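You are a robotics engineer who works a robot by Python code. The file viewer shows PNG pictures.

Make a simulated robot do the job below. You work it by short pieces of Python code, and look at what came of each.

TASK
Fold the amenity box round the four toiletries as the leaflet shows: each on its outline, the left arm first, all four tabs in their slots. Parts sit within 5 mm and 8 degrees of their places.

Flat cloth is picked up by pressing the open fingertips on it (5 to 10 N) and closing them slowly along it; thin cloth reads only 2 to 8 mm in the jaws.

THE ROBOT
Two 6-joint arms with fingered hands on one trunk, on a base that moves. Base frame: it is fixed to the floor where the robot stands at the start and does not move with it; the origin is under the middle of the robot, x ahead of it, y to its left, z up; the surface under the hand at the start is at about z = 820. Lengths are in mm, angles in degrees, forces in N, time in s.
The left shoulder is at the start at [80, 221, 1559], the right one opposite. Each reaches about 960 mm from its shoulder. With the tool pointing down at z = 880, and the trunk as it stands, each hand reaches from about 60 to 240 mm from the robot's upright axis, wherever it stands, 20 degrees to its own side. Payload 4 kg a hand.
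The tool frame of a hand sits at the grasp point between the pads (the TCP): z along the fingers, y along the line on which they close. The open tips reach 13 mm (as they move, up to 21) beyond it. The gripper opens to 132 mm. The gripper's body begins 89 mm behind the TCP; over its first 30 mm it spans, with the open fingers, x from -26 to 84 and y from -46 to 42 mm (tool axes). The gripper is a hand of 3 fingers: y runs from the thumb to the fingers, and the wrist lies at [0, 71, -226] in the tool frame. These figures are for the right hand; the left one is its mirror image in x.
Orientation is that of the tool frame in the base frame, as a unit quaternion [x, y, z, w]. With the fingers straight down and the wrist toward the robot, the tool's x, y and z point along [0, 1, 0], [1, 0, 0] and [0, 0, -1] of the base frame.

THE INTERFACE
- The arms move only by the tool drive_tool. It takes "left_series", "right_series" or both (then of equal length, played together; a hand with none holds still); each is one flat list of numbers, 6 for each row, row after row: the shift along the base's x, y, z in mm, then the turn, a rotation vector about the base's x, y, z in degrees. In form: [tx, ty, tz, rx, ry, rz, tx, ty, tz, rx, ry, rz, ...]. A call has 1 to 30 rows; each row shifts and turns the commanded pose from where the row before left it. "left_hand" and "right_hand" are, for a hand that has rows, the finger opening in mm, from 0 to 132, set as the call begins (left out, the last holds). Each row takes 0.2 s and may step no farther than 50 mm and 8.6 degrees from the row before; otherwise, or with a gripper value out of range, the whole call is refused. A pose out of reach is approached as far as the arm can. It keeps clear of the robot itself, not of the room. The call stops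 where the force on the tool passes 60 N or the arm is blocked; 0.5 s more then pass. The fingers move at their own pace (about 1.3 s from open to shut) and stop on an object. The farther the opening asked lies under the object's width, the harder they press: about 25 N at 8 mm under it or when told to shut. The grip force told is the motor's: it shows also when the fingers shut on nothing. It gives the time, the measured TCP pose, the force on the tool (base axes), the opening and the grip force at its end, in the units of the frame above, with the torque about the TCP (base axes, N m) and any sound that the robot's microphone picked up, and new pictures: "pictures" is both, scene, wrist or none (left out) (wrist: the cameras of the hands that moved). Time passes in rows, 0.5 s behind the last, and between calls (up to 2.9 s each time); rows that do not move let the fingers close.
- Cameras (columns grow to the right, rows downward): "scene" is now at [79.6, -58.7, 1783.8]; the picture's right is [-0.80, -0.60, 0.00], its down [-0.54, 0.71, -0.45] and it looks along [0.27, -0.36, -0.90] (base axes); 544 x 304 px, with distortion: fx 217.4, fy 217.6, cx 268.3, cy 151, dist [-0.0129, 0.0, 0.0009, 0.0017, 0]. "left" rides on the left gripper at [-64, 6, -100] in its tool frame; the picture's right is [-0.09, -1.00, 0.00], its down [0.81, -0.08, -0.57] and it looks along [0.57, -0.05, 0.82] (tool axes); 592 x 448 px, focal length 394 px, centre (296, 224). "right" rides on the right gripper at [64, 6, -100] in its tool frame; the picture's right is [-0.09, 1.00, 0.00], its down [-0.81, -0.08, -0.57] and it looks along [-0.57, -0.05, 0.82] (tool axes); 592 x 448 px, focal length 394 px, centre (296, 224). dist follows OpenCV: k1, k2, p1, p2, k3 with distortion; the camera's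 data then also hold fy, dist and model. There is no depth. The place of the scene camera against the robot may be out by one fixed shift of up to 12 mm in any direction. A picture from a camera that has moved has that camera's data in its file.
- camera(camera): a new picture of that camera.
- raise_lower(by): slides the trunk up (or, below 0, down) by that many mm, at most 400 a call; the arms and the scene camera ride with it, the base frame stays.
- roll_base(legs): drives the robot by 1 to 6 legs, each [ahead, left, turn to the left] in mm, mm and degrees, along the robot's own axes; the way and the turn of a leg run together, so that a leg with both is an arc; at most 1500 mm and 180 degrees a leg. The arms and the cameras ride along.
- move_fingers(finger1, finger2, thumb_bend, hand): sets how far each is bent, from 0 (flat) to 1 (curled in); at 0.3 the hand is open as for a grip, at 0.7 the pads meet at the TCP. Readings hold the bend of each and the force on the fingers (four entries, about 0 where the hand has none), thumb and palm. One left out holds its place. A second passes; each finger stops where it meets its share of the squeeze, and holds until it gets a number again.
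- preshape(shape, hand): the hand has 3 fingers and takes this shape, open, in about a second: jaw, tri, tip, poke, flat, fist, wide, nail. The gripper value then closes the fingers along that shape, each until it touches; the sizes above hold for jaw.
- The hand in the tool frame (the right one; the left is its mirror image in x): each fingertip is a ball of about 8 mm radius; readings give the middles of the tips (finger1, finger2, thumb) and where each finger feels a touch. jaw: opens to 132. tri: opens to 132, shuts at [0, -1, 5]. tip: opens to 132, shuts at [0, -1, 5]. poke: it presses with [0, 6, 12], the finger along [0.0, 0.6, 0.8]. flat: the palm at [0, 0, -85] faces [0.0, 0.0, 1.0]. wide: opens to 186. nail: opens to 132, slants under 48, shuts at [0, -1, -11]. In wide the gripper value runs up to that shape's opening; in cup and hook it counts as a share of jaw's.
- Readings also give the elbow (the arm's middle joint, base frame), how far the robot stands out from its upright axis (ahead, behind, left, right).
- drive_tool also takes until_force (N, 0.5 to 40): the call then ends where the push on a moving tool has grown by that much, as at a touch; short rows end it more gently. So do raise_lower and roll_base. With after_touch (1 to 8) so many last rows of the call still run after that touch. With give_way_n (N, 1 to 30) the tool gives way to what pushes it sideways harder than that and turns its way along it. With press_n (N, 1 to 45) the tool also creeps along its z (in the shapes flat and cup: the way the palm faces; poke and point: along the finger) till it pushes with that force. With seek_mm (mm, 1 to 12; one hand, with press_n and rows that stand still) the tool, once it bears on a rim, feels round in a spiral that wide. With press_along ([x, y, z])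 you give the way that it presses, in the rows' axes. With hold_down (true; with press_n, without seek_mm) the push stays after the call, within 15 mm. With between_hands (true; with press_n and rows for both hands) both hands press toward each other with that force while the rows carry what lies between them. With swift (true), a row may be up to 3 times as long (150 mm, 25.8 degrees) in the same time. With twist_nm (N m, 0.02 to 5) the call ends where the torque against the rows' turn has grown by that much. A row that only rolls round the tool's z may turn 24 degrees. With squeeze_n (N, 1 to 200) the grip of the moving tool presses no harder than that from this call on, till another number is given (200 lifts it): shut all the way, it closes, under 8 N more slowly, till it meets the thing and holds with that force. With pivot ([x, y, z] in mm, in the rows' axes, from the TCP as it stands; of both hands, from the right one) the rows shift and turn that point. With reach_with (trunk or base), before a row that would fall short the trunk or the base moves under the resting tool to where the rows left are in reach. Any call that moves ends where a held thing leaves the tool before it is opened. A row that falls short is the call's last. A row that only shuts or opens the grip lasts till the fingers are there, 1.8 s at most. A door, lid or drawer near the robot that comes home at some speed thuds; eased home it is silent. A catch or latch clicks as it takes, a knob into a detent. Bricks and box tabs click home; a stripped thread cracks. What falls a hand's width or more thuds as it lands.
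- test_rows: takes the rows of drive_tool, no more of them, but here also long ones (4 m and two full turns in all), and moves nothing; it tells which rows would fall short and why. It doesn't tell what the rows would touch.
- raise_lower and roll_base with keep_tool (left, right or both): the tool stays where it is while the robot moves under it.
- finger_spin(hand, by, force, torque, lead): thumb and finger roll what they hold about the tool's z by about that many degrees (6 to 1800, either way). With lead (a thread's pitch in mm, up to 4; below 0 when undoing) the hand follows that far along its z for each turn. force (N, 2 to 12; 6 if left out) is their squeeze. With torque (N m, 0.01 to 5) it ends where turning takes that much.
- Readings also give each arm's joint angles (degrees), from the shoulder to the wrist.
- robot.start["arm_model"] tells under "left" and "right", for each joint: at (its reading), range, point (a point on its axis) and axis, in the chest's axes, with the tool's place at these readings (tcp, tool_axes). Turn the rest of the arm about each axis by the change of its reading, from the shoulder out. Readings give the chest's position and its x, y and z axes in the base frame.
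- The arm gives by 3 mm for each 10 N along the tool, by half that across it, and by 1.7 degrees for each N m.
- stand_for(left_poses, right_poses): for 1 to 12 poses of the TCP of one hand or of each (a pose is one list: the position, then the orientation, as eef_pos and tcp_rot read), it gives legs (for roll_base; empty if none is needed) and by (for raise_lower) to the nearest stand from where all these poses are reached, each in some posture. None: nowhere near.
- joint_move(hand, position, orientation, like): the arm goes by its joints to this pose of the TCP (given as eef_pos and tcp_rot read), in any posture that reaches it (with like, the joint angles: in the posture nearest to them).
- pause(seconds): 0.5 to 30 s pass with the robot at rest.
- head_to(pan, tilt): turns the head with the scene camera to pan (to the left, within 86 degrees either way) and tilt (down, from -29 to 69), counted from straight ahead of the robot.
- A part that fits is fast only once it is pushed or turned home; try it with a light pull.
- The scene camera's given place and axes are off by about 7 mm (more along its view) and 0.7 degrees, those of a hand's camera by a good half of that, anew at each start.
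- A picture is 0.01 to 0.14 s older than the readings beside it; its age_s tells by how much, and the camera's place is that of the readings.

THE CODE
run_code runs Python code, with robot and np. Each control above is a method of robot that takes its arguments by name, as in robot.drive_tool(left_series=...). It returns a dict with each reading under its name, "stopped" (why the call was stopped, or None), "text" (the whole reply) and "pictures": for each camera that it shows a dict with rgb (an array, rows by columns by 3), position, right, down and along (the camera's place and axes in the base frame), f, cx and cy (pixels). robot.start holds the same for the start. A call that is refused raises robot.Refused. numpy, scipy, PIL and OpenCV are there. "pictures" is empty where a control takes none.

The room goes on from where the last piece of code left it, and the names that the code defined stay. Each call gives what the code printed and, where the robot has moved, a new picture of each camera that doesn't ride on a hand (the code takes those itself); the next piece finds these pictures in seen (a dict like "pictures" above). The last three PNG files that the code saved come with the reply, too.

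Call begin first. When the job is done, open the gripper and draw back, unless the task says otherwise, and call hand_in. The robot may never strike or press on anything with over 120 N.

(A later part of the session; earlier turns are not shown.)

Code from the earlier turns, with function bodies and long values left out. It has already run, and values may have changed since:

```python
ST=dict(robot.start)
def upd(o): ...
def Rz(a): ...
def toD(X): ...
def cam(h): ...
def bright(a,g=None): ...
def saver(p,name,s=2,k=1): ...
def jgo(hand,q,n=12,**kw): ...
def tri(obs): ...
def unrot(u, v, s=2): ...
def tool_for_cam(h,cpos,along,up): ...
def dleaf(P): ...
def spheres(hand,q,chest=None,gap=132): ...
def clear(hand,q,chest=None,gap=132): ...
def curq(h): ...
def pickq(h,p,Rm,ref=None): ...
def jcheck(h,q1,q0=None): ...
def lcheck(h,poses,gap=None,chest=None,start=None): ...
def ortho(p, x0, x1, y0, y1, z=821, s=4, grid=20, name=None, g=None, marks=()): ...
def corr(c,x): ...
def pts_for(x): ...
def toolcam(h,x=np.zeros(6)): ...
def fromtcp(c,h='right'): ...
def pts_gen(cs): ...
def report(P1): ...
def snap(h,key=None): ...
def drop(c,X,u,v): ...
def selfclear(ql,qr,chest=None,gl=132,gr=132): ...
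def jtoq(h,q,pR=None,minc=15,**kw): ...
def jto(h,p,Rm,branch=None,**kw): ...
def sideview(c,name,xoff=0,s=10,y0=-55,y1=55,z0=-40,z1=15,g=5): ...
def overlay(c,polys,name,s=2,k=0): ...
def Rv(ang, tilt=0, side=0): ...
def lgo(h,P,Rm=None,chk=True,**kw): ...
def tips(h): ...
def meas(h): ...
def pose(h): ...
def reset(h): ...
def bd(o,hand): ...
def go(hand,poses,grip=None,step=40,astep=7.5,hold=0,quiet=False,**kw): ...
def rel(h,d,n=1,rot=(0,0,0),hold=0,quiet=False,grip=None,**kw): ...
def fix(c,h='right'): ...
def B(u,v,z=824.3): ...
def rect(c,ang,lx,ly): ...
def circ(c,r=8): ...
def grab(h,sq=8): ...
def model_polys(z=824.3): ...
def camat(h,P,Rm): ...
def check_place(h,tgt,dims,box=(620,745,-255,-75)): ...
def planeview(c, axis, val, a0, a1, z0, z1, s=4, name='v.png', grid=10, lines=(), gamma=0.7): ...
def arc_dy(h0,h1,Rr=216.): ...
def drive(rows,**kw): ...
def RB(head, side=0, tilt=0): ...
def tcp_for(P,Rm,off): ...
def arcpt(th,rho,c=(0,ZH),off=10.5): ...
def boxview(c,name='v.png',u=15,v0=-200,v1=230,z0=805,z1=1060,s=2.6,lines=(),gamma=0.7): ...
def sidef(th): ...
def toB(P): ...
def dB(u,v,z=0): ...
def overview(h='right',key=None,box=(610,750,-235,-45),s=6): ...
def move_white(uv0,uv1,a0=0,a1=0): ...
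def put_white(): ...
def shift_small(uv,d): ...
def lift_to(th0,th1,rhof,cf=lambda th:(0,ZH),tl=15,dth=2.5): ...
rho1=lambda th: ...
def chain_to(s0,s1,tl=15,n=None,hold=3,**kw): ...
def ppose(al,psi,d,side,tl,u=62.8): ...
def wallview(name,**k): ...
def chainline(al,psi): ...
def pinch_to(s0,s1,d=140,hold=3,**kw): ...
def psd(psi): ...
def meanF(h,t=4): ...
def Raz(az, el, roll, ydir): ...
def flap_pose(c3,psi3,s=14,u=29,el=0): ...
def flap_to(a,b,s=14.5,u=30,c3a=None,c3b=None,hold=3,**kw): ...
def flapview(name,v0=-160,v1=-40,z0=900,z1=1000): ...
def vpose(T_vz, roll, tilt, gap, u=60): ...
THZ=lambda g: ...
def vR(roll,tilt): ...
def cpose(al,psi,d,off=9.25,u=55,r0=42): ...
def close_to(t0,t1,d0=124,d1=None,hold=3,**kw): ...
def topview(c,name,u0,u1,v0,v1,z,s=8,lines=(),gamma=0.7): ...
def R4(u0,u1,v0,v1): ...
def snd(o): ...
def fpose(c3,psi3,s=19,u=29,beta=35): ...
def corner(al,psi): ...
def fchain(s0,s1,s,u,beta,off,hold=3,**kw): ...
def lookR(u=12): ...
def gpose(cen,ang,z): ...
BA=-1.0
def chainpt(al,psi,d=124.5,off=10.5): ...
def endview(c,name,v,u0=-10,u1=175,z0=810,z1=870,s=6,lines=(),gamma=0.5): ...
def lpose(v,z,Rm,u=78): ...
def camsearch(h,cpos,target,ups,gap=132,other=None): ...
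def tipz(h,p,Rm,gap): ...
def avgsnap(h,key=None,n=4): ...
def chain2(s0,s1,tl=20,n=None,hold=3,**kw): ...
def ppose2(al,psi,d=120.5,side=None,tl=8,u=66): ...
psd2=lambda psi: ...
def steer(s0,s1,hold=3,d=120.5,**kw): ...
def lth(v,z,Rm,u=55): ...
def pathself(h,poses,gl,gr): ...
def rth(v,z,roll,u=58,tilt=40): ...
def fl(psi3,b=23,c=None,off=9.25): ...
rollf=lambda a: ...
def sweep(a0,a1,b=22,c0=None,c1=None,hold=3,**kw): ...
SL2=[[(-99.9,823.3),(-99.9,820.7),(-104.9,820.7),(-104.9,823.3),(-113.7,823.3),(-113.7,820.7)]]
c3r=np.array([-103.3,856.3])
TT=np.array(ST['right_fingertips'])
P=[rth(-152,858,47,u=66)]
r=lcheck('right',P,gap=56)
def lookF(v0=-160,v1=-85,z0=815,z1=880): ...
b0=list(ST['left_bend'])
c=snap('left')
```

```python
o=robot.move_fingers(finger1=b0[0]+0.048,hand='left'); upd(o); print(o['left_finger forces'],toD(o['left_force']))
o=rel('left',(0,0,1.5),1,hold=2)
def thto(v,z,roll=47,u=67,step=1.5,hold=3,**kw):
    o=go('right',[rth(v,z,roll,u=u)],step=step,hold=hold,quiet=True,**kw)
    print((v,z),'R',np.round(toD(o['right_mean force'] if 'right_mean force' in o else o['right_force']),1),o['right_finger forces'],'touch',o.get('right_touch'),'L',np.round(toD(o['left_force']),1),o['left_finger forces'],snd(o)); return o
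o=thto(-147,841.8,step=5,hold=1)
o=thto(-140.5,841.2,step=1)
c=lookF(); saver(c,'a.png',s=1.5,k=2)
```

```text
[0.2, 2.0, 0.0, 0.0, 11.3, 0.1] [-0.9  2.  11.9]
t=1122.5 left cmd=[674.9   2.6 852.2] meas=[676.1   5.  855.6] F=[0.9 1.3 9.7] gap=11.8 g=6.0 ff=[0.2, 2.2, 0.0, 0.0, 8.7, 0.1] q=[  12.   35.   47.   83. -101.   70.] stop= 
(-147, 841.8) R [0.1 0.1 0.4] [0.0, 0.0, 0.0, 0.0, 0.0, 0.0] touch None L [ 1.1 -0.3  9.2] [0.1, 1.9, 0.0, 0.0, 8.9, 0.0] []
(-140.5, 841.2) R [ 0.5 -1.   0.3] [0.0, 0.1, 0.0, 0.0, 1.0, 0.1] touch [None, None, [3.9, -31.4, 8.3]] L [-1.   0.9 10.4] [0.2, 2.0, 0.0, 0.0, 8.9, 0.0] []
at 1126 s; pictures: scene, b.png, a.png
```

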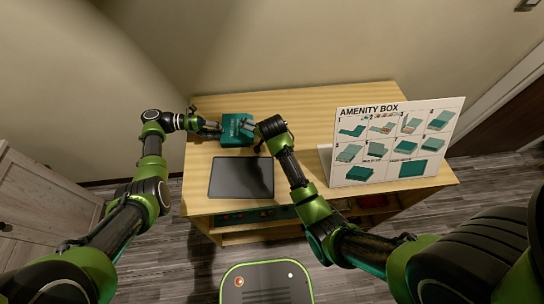

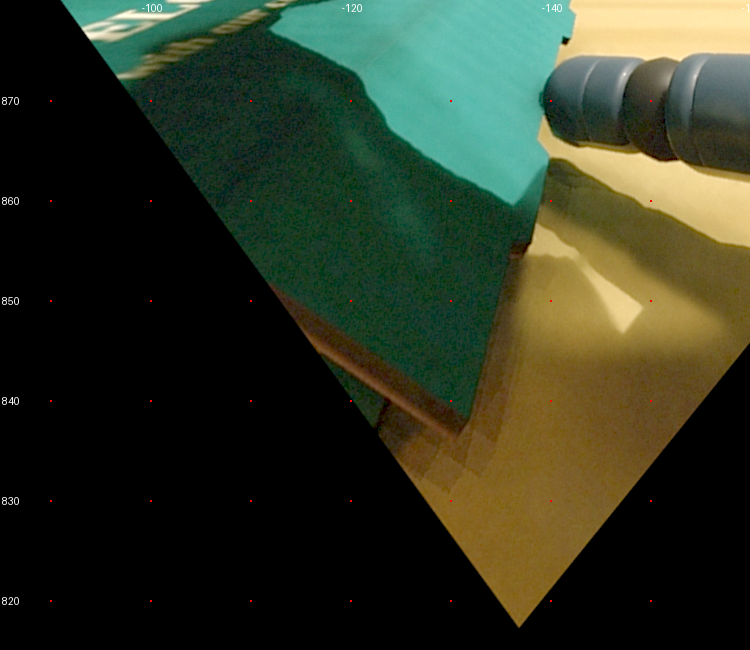

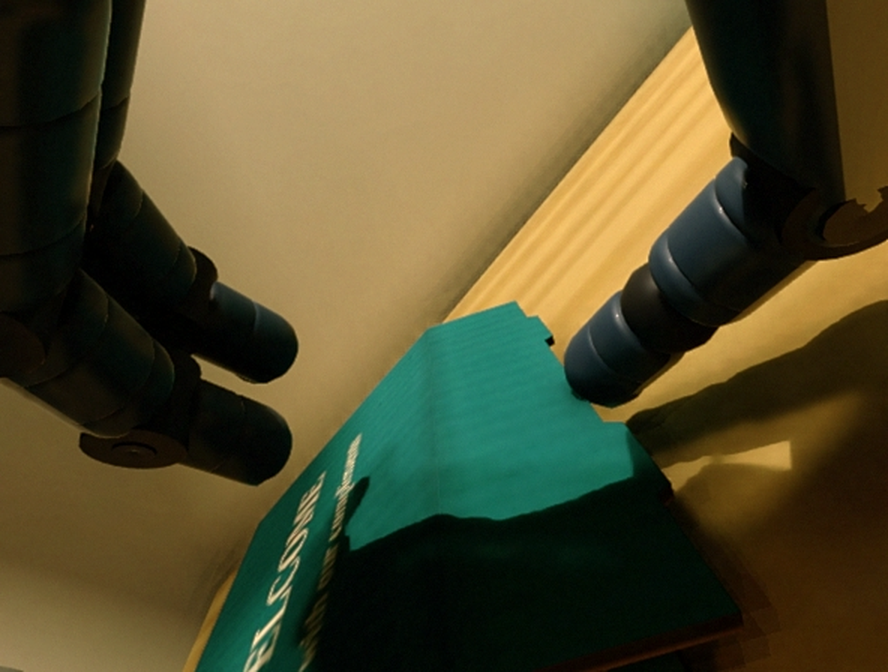

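```python
def tn():
    t=ST.get('right_touch'); 
    if not t or t[2] is None: return None
    d=Rz(-BA)@toD(pose('right')[1]@(np.array(t[2])-np.array(ST['right_fingertips'][2]))); return np.round(d,1),round(np.degrees(np.arctan2(d[2],d[1])))
o=thto(-140.5,838.5,step=1); print(tn())
o=thto(-137.8,835.3,step=1); print(tn())
o=thto(-133,834.3,step=1); print(tn())
o=thto(-128,834.3,step=1); print(tn())
c=lookF(); saver(c,'a.png',s=1.5,k=2)
```

```text
(-140.5, 838.5) R [-0.4 -1.6  1. ] [0.0, 0.0, 0.0, 0.0, 1.6, 0.1] touch [None, None, [2.7, -30.2, 9.0]] L [1.4 1.7 9.7] [0.2, 2.0, 0.1, 0.0, 8.9, 0.0] []
(array([0.7, 8.4, 2.2]), 14)
(-137.8, 835.3) R [-0.6 -2.7  0.6] [0.0, 0.1, 0.1, 0.0, 2.9, 0.0] touch [None, None, [2.8, -31.4, 6.8]] L [ 0.8  2.2 10. ] [0.2, 2.3, 0.0, 0.0, 8.9, 0.0] []
(array([-0.4,  7.9,  2.2]), 15)
(-133, 834.3) R [-0.6 -5.5 -1.1] [0.1, 0.1, 0.0, 0.0, 5.6, 0.0] touch [None, None, [2.1, -31.3, 7.3]] L [-0.5  3.5  9.7] [0.7, 1.7, 0.1, 0.0, 11.7, 0.0] []
(array([0.4, 7.9, 2.3]), 16)
(-128, 834.3) R [-0.  -7.4 -2.4] [0.0, 0.1, 0.0, 0.1, 8.0, 0.1] touch [None, None, [1.6, -32.0, 7.5]] L [-0.9  6.9 11.1] [1.6, 3.1, 0.0, 0.0, 13.6, 0.1] []
(array([0.9, 7.3, 1.9]), 15)
at 1133 s; pictures: scene, b.png, a.png
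```

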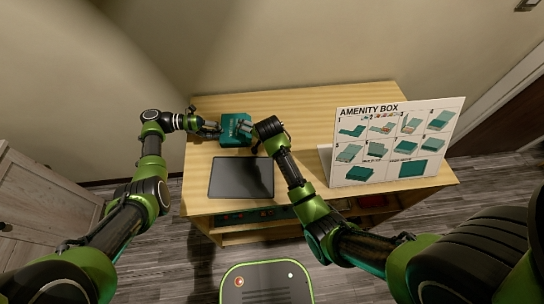

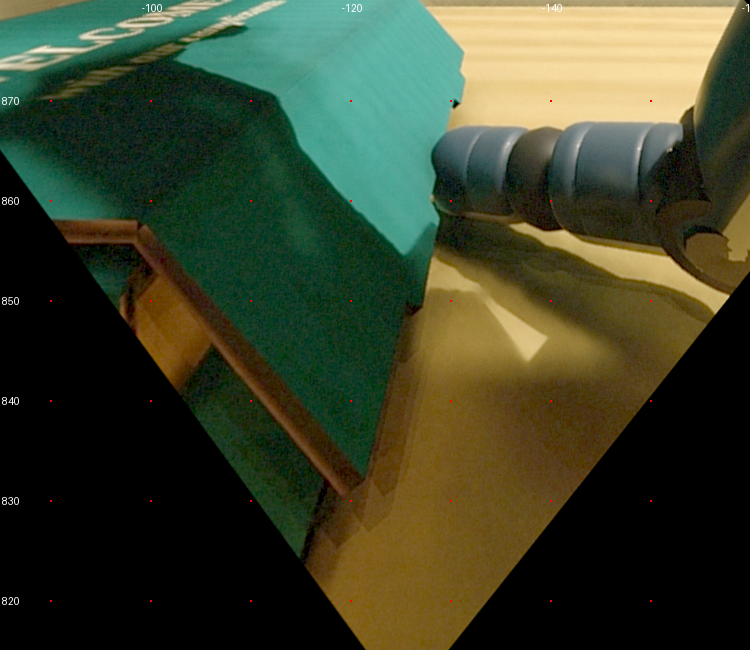

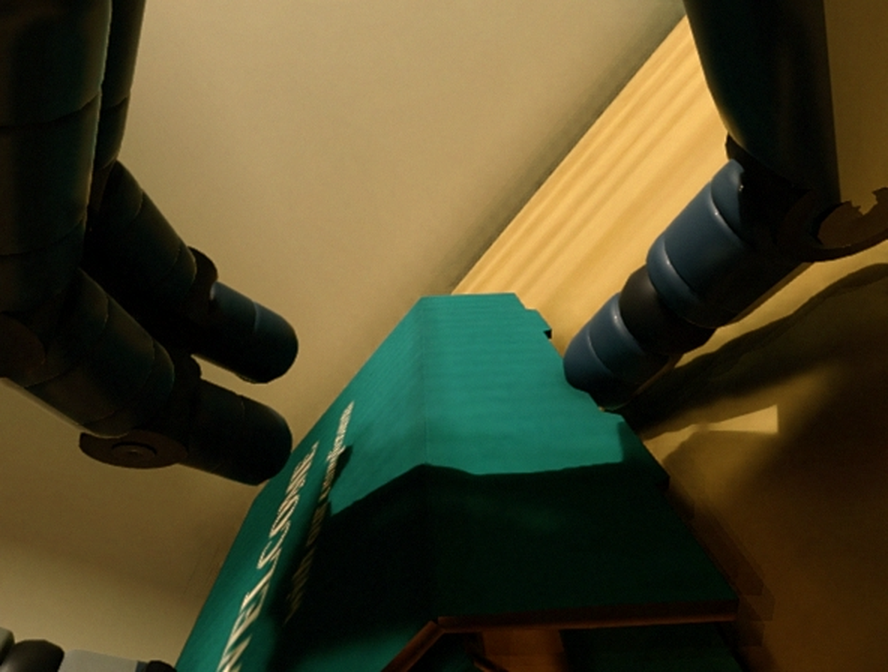

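```python
o=thto(-121,835,step=1); print(tn())
if o['right_finger forces'][4]<12: o=thto(-114,835.5,step=1); print(tn())
c=lookF(-145,-70); saver(c,'a.png',s=1.5,k=2); print(toB(toD(c['position'])))
```

```text
(-121, 835) R [ 1.5 -7.7 -3.1] [0.0, 0.1, 0.0, 0.0, 8.2, 0.0] touch [None, None, [2.4, -32.6, 7.2]] L [-0.3  7.7 12.1] [1.7, 3.4, 0.0, 0.0, 15.4, 0.0] []
(array([-0.4,  5.9,  0.1]), 1)
(-114, 835.5) R [ 2.1 -5.9 -2.8] [0.1, 0.1, 0.0, 0.0, 6.2, 0.0] touch [None, None, [2.1, -31.6, 6.8]] L [-1.2  7.8 13.2] [1.1, 2.9, 0.1, 0.1, 16.7, 0.0] []
(array([-0.2,  5.4,  0.2]), 2)
[ -49.1 -118.5  890.5]
at 1138 s; pictures: scene, b.png, a.png
```

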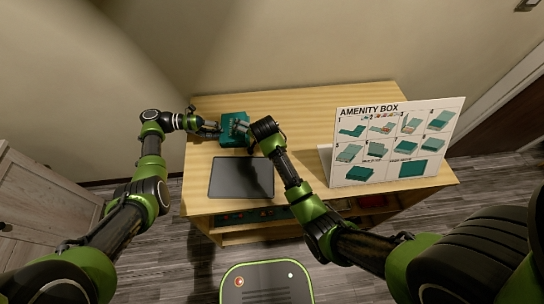

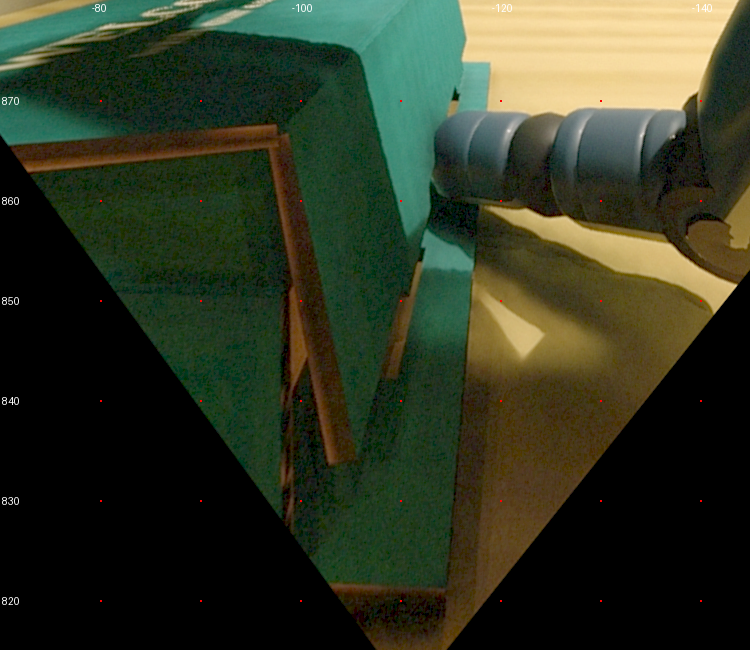

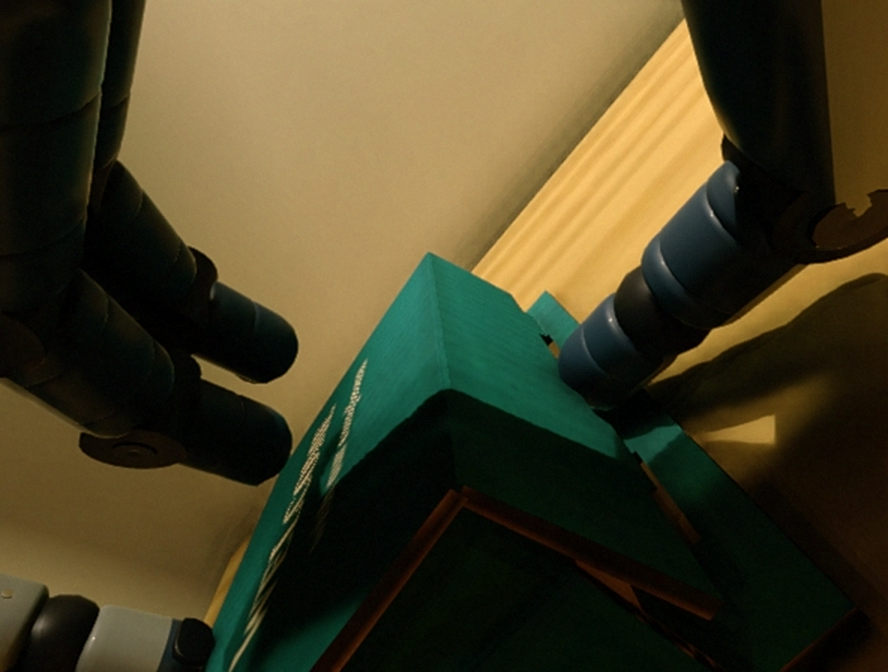

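```python
o=rel('left',dB(0,-3,0),3,hold=2)
o=thto(-112.5,835.2,step=1); print(tn())
def lookG():
    c=snap('right'); boxview(c,'b.png',u=5,v0=-125,v1=-80,z0=815,z1=872,s=13,gamma=0.5); return c
c=lookG(); saver(c,'a.png',s=1.5,k=2); print(toB(toD(c['position'])))
```

```text
t=1139.4 left cmd=[674.9  -0.4 852.2] meas=[676.3   5.9 858.4] F=[-1.9 11.4 15.2] gap=10.9 g=11.1 ff=[1.8, 7.9, 0.0, 0.0, 13.0, 0.0] q=[  12.   35.   47.   84. -101.   70.] stop= 
(-112.5, 835.2) R [ 1.1 -5.9 -2.7] [0.0, 0.0, 0.1, 0.0, 6.4, 0.0] touch [None, None, [2.4, -32.2, 7.3]] L [-1.9 10.2 14.4] [1.5, 7.1, 0.0, 0.1, 12.8, 0.0] []
(array([0.4, 7.1, 1. ]), 8)
[ -48.9 -116.4  890.2]
at 1141 s; pictures: scene, b.png, a.png
```

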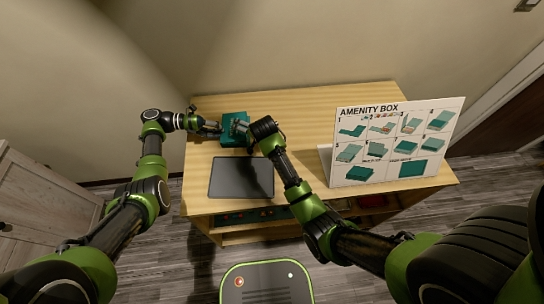

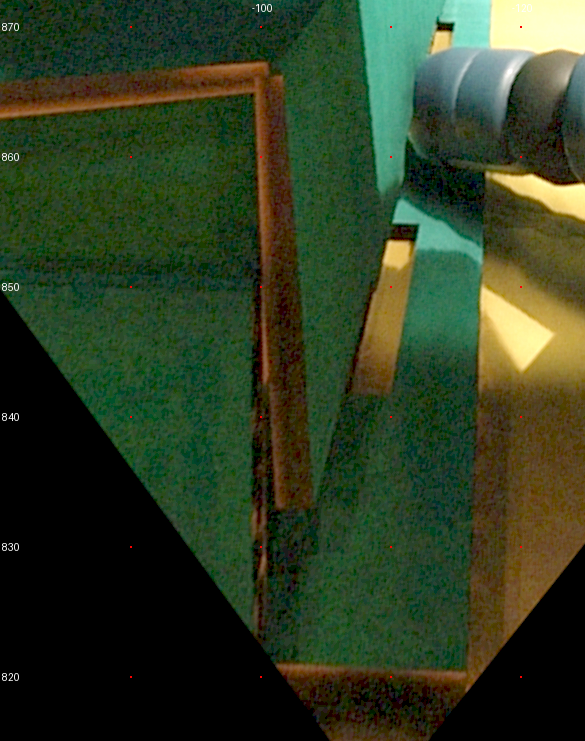

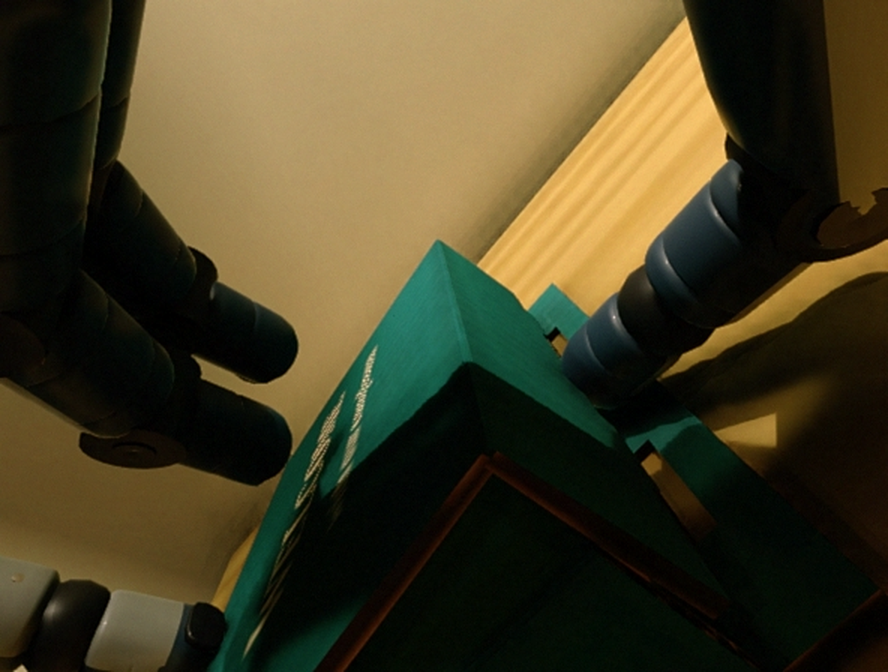

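```python
o=thto(-112.9,833.6,step=1)
br=list(ST['right_bend']); print(br)
def fstep(d):
    o=robot.move_fingers(finger1=br[0]+d,finger2=br[1]+d,hand='right'); upd(o)
    print(d,o['right_finger forces'],np.round(toD(o['right_force']),1),np.round(toB(tips('right')[0]),1),'L',np.round(toD(o['left_force']),1),snd(o)); return o
for d in(0.04,0.065,0.085):
    o=fstep(d)
    if o['right_finger forces'][0]>5 or snd(o): break
c=lookG(); saver(c,'a.png',s=1.5,k=2)
```

```text
(-112.9, 833.6) R [ 0.6 -6.3 -1.2] [0.1, 0.0, 0.0, 0.0, 7.3, 0.0] touch [None, None, [2.5, -32.2, 8.3]] L [-0.7  8.5 14.5] [1.0, 7.4, 0.0, 0.1, 12.2, 0.0] []
[0.53, 0.53, 0.53]
0.04 [0.0, 0.1, 0.0, 0.1, 7.2, 0.1] [ 0.1 -6.3 -0.1] [ 58.6 -61.3 877.4] L [-1.5  8.  14.4] []
0.065 [0.0, 0.1, 0.1, 0.1, 7.1, 0.0] [ 0.2 -4.6 -1.2] [ 57.9 -64.2 874.4] L [-1.4  8.4 13.5] []
0.085 [1.7, 0.0, 0.0, 0.1, 7.0, 0.0] [-0.6 -5.6  0.5] [ 58.6 -66.1 870.7] L [-0.7  8.1 13.4] []
at 1144 s; pictures: scene, b.png, a.png
```

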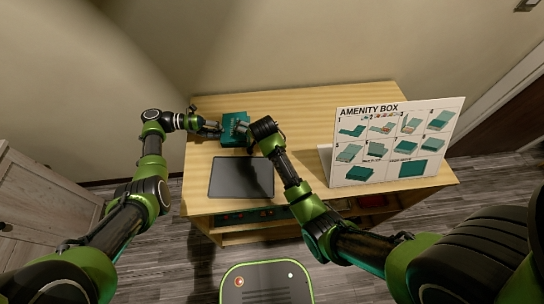

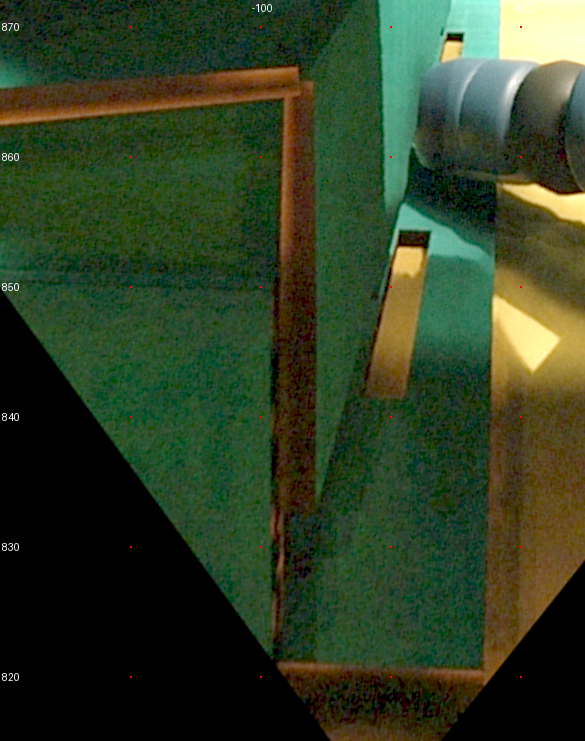

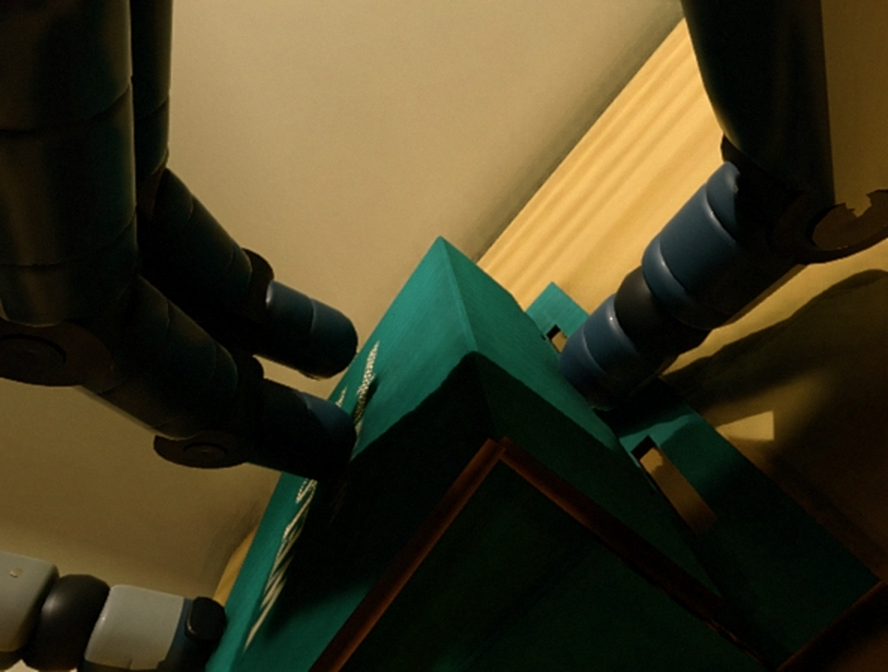

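```python
o=rel('right',dB(0,-2.6,0),2,hold=3)
for d in(0.10,0.115):
    o=fstep(d)
    if o['right_finger forces'][0]>7 or snd(o): break
c=lookG(); saver(c,'a.png',s=1.5,k=2)
```

```text
t=1146.1 right cmd=[677.9 -91.9 862.6] meas=[678.6 -93.6 862.4] F=[-0.6 -2.5  1. ] gap=43.1 g=2.0 ff=[0.4, 0.1, 0.0, 0.0, 2.9, 0.0] q=[-22.  15.  89. -12. -77. -39.] stop= 
0.1 [2.9, 0.0, 0.0, 0.0, 4.6, 0.0] [ 0.7 -3.7  0.7] [ 58.  -71.8 869.6] L [ 0.1  6.4 12.3] []
0.115 [3.4, 0.0, 0.0, 0.0, 4.8, 0.0] [-1.1 -3.9  0.6] [ 59.6 -72.5 865.7] L [ 0.2  6.  11.3] []
at 1148 s; pictures: scene, b.png, a.png
```

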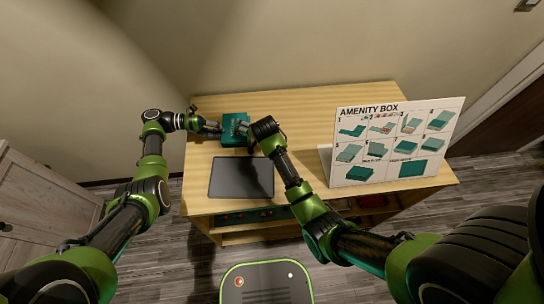

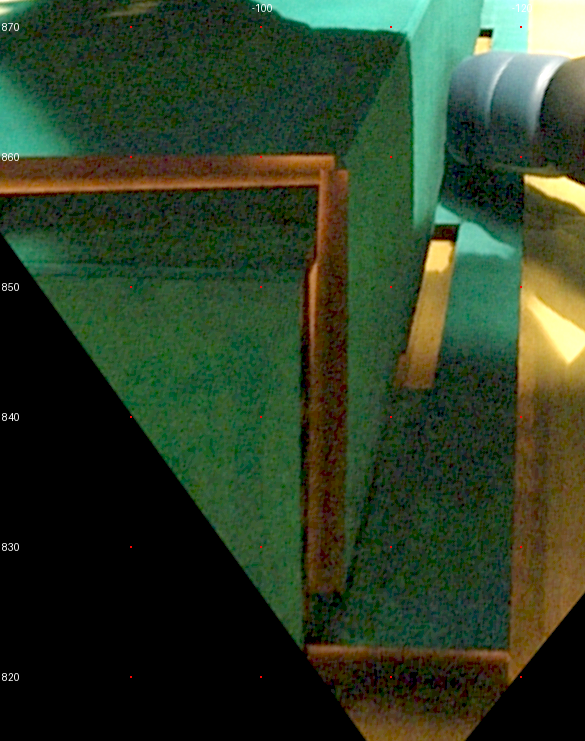

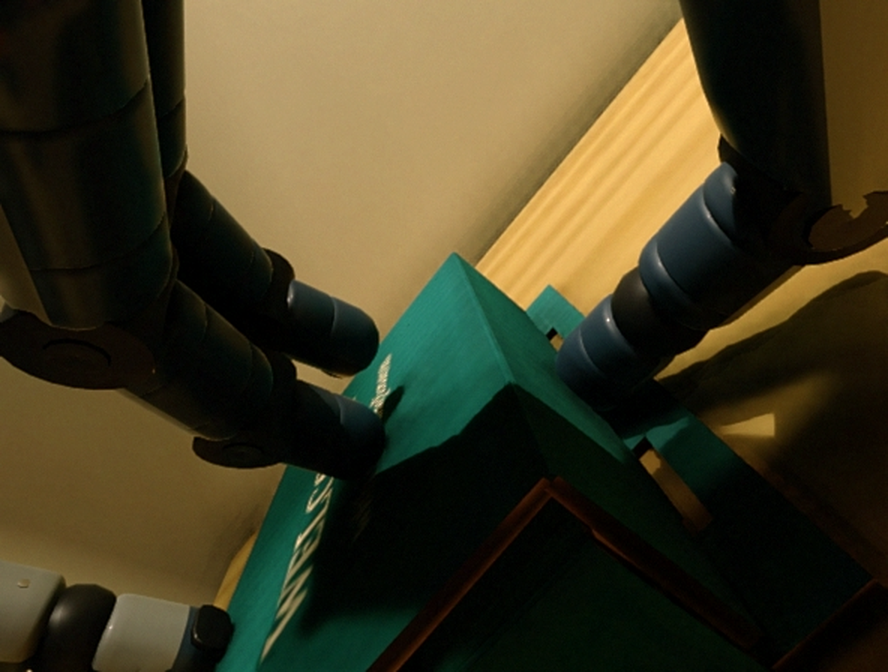

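```python
o=rel('left',dB(0,2.5,0),2,hold=2)
o=rel('right',dB(0,-1.8,0),2,hold=3); print(snd(o),toD(o['left_force']))
c=lookG(); saver(c,'a.png',s=1.5,k=2)
```

```text
t=1149.4 left cmd=[676.6   2.8 858.7] meas=[676.6   2.8 858.7] F=[-1.   0.1  3.3] gap=10.8 g=2.9 ff=[0.7, 0.9, 0.0, 0.1, 3.9, 0.0] q=[  12.   35.   47.   84. -101.   70.] stop=stopped in row 4 (left hand): the held thing left the tool; the commanded p 
Traceback (most recent call last):
  File "code189", line 1, in <module>
    o=rel('left',dB(0,2.5,0),2,hold=2)
  File "code35", line 46, in rel
    o=drive({h:[row]*n+[np.zeros(6)]*hold},**kw)
  File "code72", line 7, in drive
    raise RuntimeError('unexpected stop: '+o['stopped'])
RuntimeError: unexpected stop: stopped in row 4 (left hand): the held thing left the tool; the commanded pose is now the measured one
at 1149 s; pictures: scene
```

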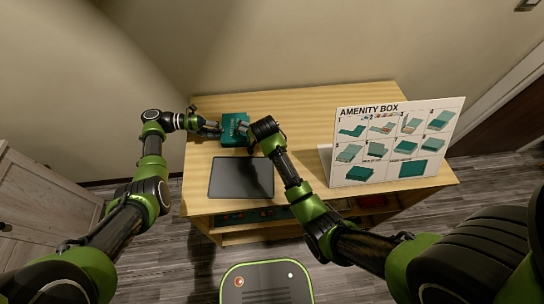

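```python
o=rel('right',(0,0,0),1,hold=2); print(snd(o),toD(o['left_force']),o['left_finger forces'])
c=lookG(); saver(c,'a.png',s=1.5,k=2)
```

```text
t=1150.5 right cmd=[677.9 -91.9 862.6] meas=[679.1 -92.6 862.7] F=[ 2.4 -2.4  1.7] gap=38.4 g=3.2 ff=[3.1, 0.1, 0.0, 0.0, 3.2, 0.0] q=[-22.  15.  90. -12. -77. -39.] stop= 
[] [-0.9  3.8  5.1] [2.9, 2.5, 0.0, 0.1, 4.7, 0.0]
at 1150 s; pictures: scene, b.png, a.png
```

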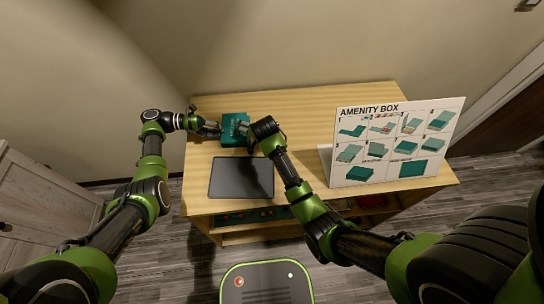

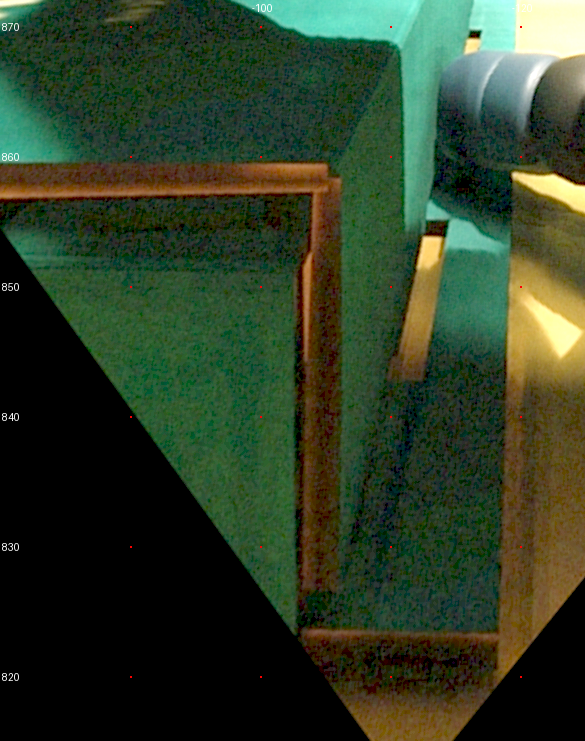

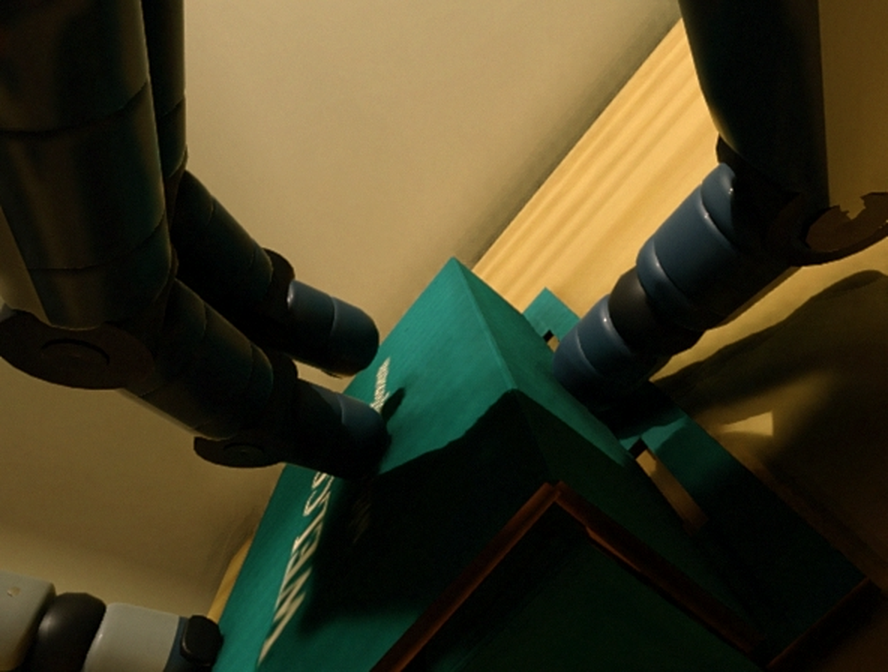

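```python
o=rel('right',dB(0,-2.5,0),3,hold=3); print(snd(o),toD(o['left_force']),o['left_finger forces'])
c=lookG(); saver(c,'a.png',s=1.5,k=2)
```

```text
t=1152.0 right cmd=[679.4 -97.8 861.3] meas=[679.4 -97.8 861.3] F=[ 0.3 -1.8 -0.8] gap=37.7 g=1.5 ff=[0.1, 0.0, 0.0, 0.0, 1.9, 0.0] q=[-22.  14.  90. -12. -77. -39.] stop=stopped in row 6 (right hand): the held thing left the tool; the commanded  
Traceback (most recent call last):
  File "code191", line 1, in <module>
    o=rel('right',dB(0,-2.5,0),3,hold=3); print(snd(o),toD(o['left_force']),o['left_finger forces'])
  File "code35", line 46, in rel
    o=drive({h:[row]*n+[np.zeros(6)]*hold},**kw)
  File "code72", line 7, in drive
    raise RuntimeError('unexpected stop: '+o['stopped'])
RuntimeError: unexpected stop: stopped in row 6 (right hand): the held thing left the tool; the commanded pose is now the measured one
at 1152 s; pictures: scene
```

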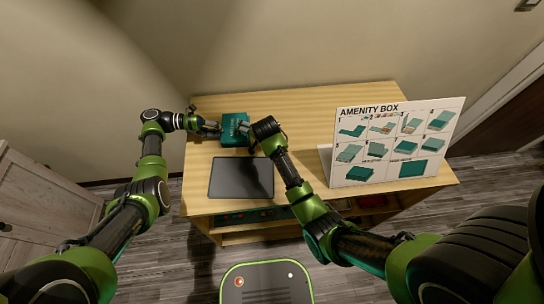

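```python
o=robot.pause(seconds=0.5); upd(o); print(snd(o),toD(o['left_force']),o['left_finger forces'],o['right_finger forces'],[toB(t) for t in tips('right')])
c=lookG(); saver(c,'a.png',s=1.5,k=2)
```

```text
[] [0.2 0.1 3.4] [0.0, 0.1, 0.0, 0.1, 3.5, 0.0] [0.1, 0.1, 0.0, 0.0, 1.8, 0.1] [array([ 59.2, -77.5, 866.8]), array([ 78.2, -89.5, 877.4]), array([  69.1, -118.7,  834.7])]
at 1153 s; pictures: scene, b.png, a.png
```

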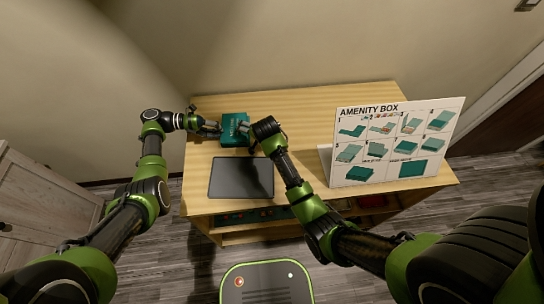

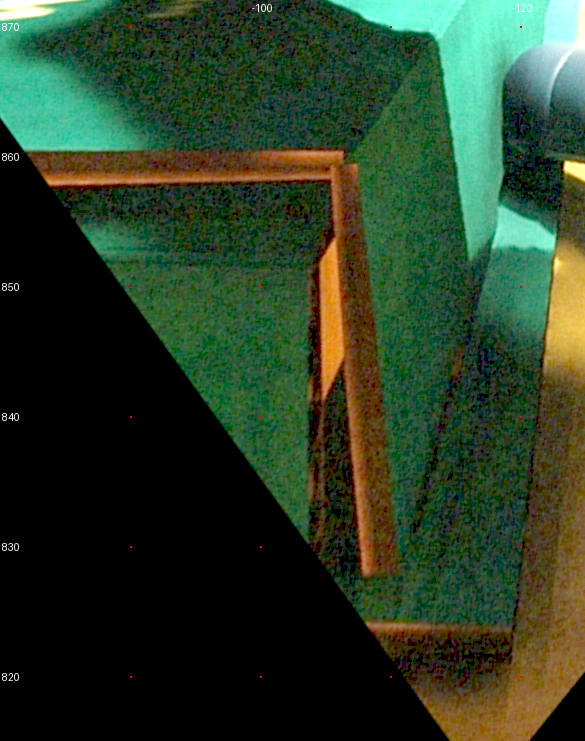

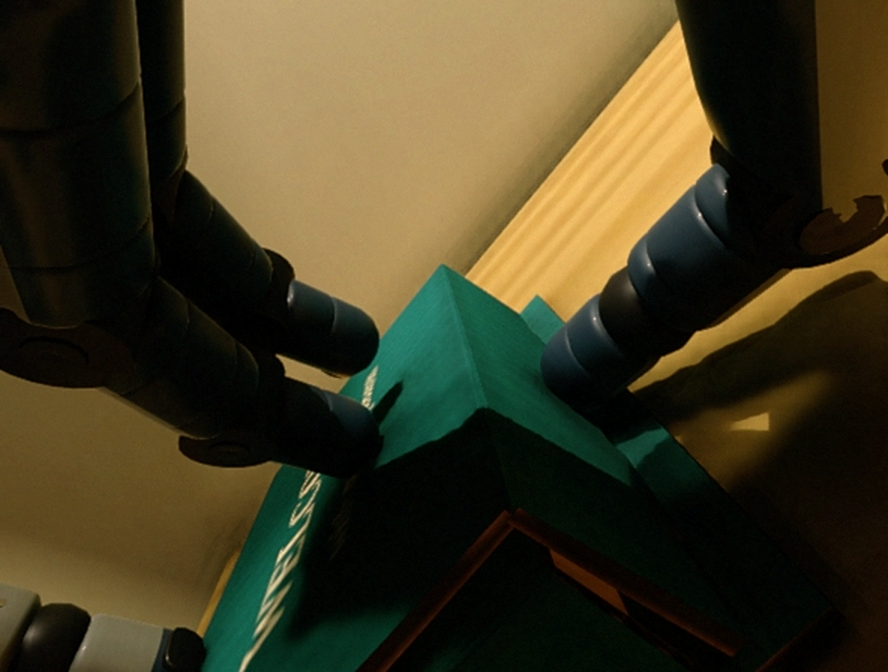

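```python
def srel(h,d,n=1,hold=3,**kw):
    try: o=rel(h,d,n,hold=hold,**kw); print(snd(o))
    except RuntimeError as e: print('stop:',e); print(snd(ST))
srel('right',dB(0,1.3,0),1)
c=lookG(); saver(c,'a.png',s=1.5,k=2); print(ST['left_finger forces'])
```

```text
t=1154.0 right cmd=[679.4 -96.5 861.3] meas=[678.8 -95.6 861.9] F=[ 0.5 -3.6  0. ] gap=37.2 g=1.8 ff=[0.7, 0.1, 0.1, 0.0, 2.8, 0.1] q=[-22.  14.  90. -12. -77. -39.] stop= 
[]
[0.1, 2.8, 0.1, 0.0, 4.3, 0.0]
at 1154 s; pictures: scene, b.png, a.png
```

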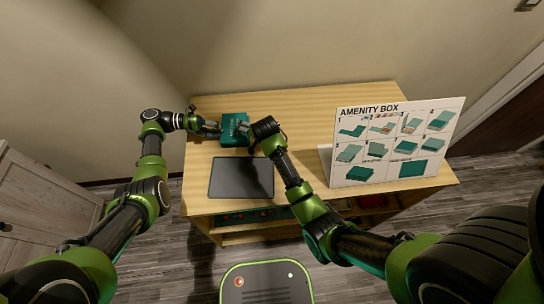

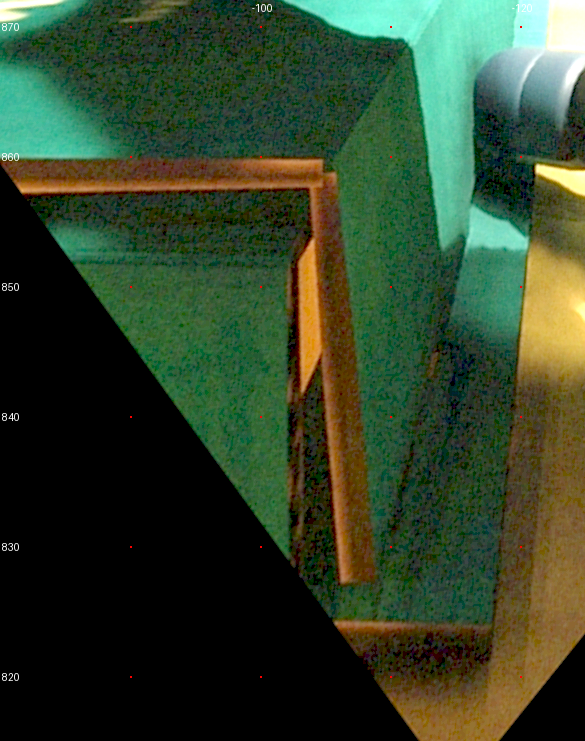

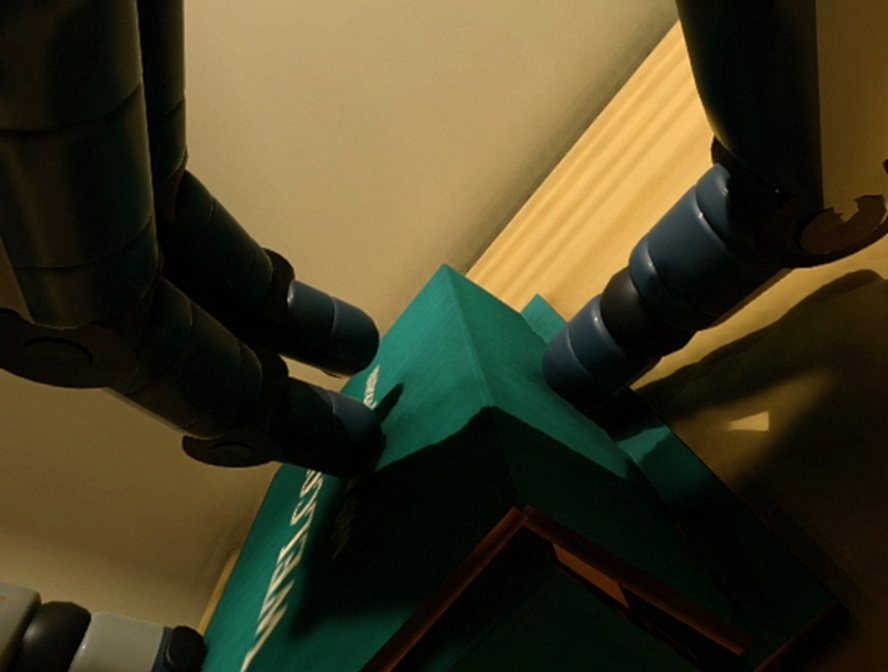

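```python
srel('right',dB(0,1.4,0),1)
c=lookG(); saver(c,'a.png',s=1.5,k=2); print(ST['left_finger forces'])
```

```text
t=1154.9 right cmd=[679.5 -95.1 861.3] meas=[678.7 -95.2 861.7] F=[ 0.1 -3.9  0.4] gap=37.3 g=2.4 ff=[1.3, 0.1, 0.0, 0.0, 3.3, 0.1] q=[-22.  14.  90. -12. -77. -39.] stop= 
[]
[0.1, 3.3, 0.0, 0.0, 4.2, 0.1]
at 1155 s; pictures: scene, b.png, a.png
```

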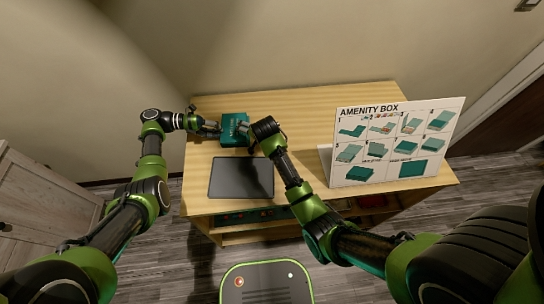

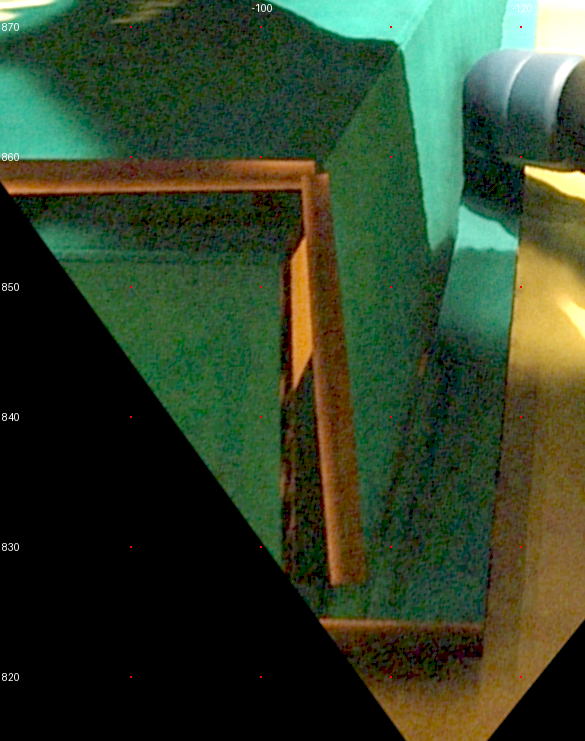

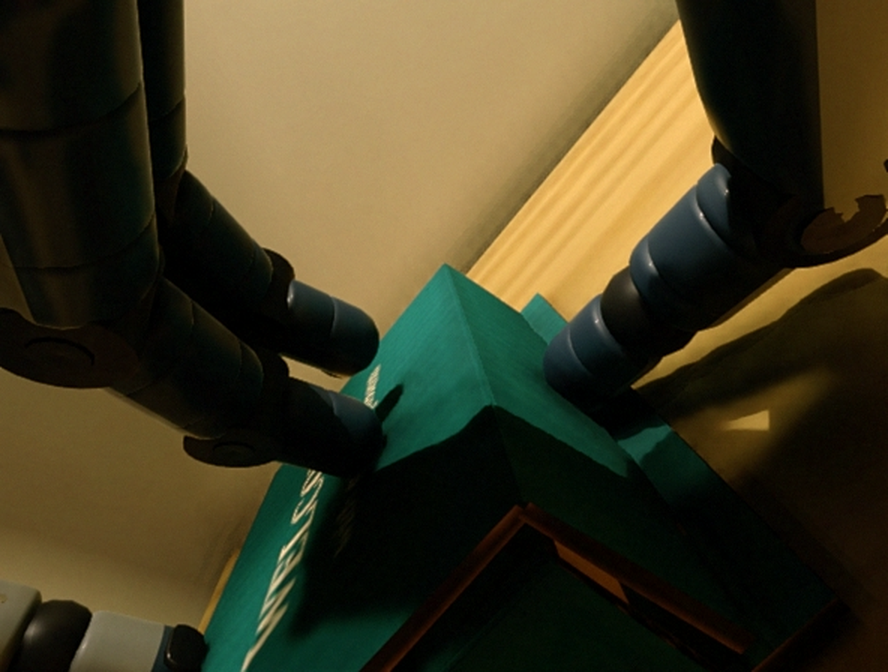

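```python
srel('right',dB(0,2.2,-0.3),2)
c=lookG(); saver(c,'a.png',s=1.5,k=2); print(ST['left_finger forces'])
```

```text
t=1156.2 right cmd=[678.5 -94.  861.3] meas=[678.5 -94.  861.3] F=[-0.  -2.2 -0.5] gap=37.9 g=1.0 ff=[0.3, 0.0, 0.1, 0.0, 2.3, 0.0] q=[-22.  14.  90. -12. -77. -39.] stop=stopped in row 5 (right hand): the held thing left the tool; the commanded  
stop: unexpected stop: stopped in row 5 (right hand): the held thing left the tool; the commanded pose is now the measured one
['stopped in row 5 (right hand): the held thing left the tool; the commanded pose is now the measured one']
[0.1, 2.2, 0.0, 0.0, 1.8, 0.0]
at 1156 s; pictures: scene, b.png, a.png
```

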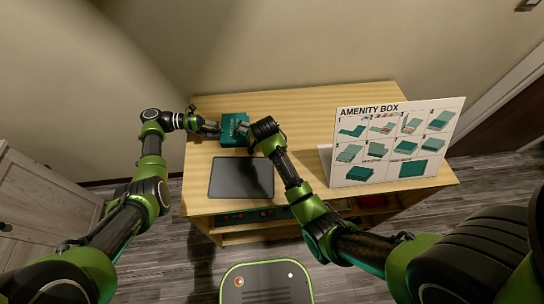

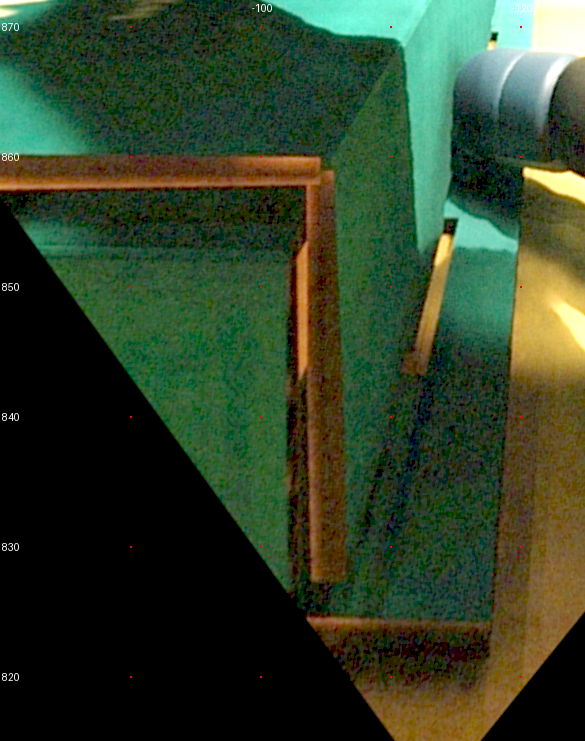

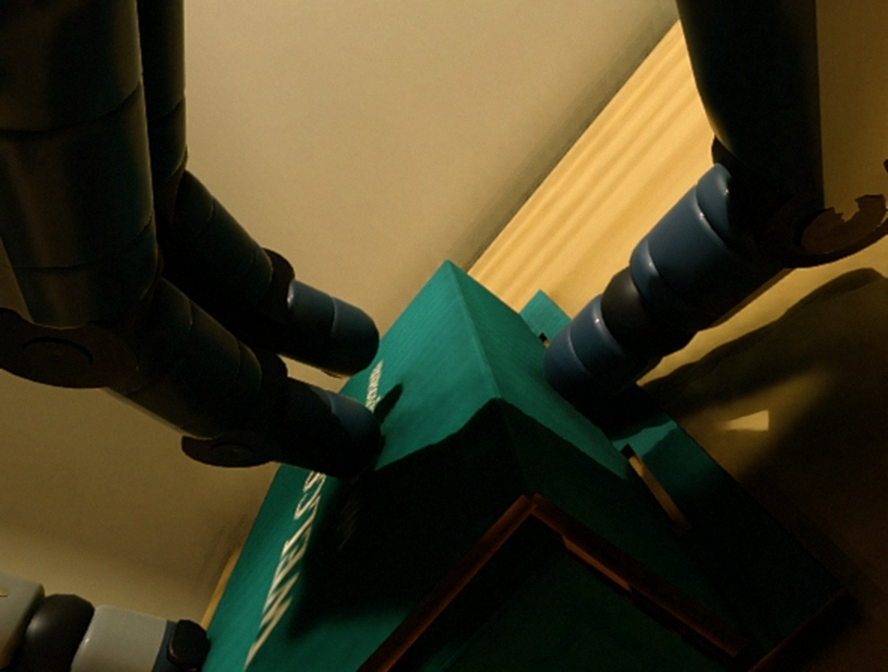

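```python
srel('right',dB(0,-0.3,-2),2)
heard=any('click' in l for l in snd(ST))
for d in(0.125,0.135,0.145):
    if heard: break
    o=fstep(d); heard=any('click' in l for l in snd(o))
    if o['right_finger forces'][0]>8: break
c=lookG(); saver(c,'a.png',s=1.5,k=2); print(ST['left_finger forces'],heard)
```

```text
t=1157.4 right cmd=[678.5 -94.3 859.3] meas=[678.7 -94.  860.4] F=[ 1.2 -2.8  2.1] gap=38.1 g=2.6 ff=[1.9, 0.1, 0.1, 0.0, 2.4, 0.0] q=[-22.  14.  90. -12. -77. -39.] stop= ['heard: click, click']
['heard: click, click']
[0.2, 1.9, 0.0, 0.1, 1.9, 0.0] True
at 1157 s; pictures: scene, b.png, a.png
```

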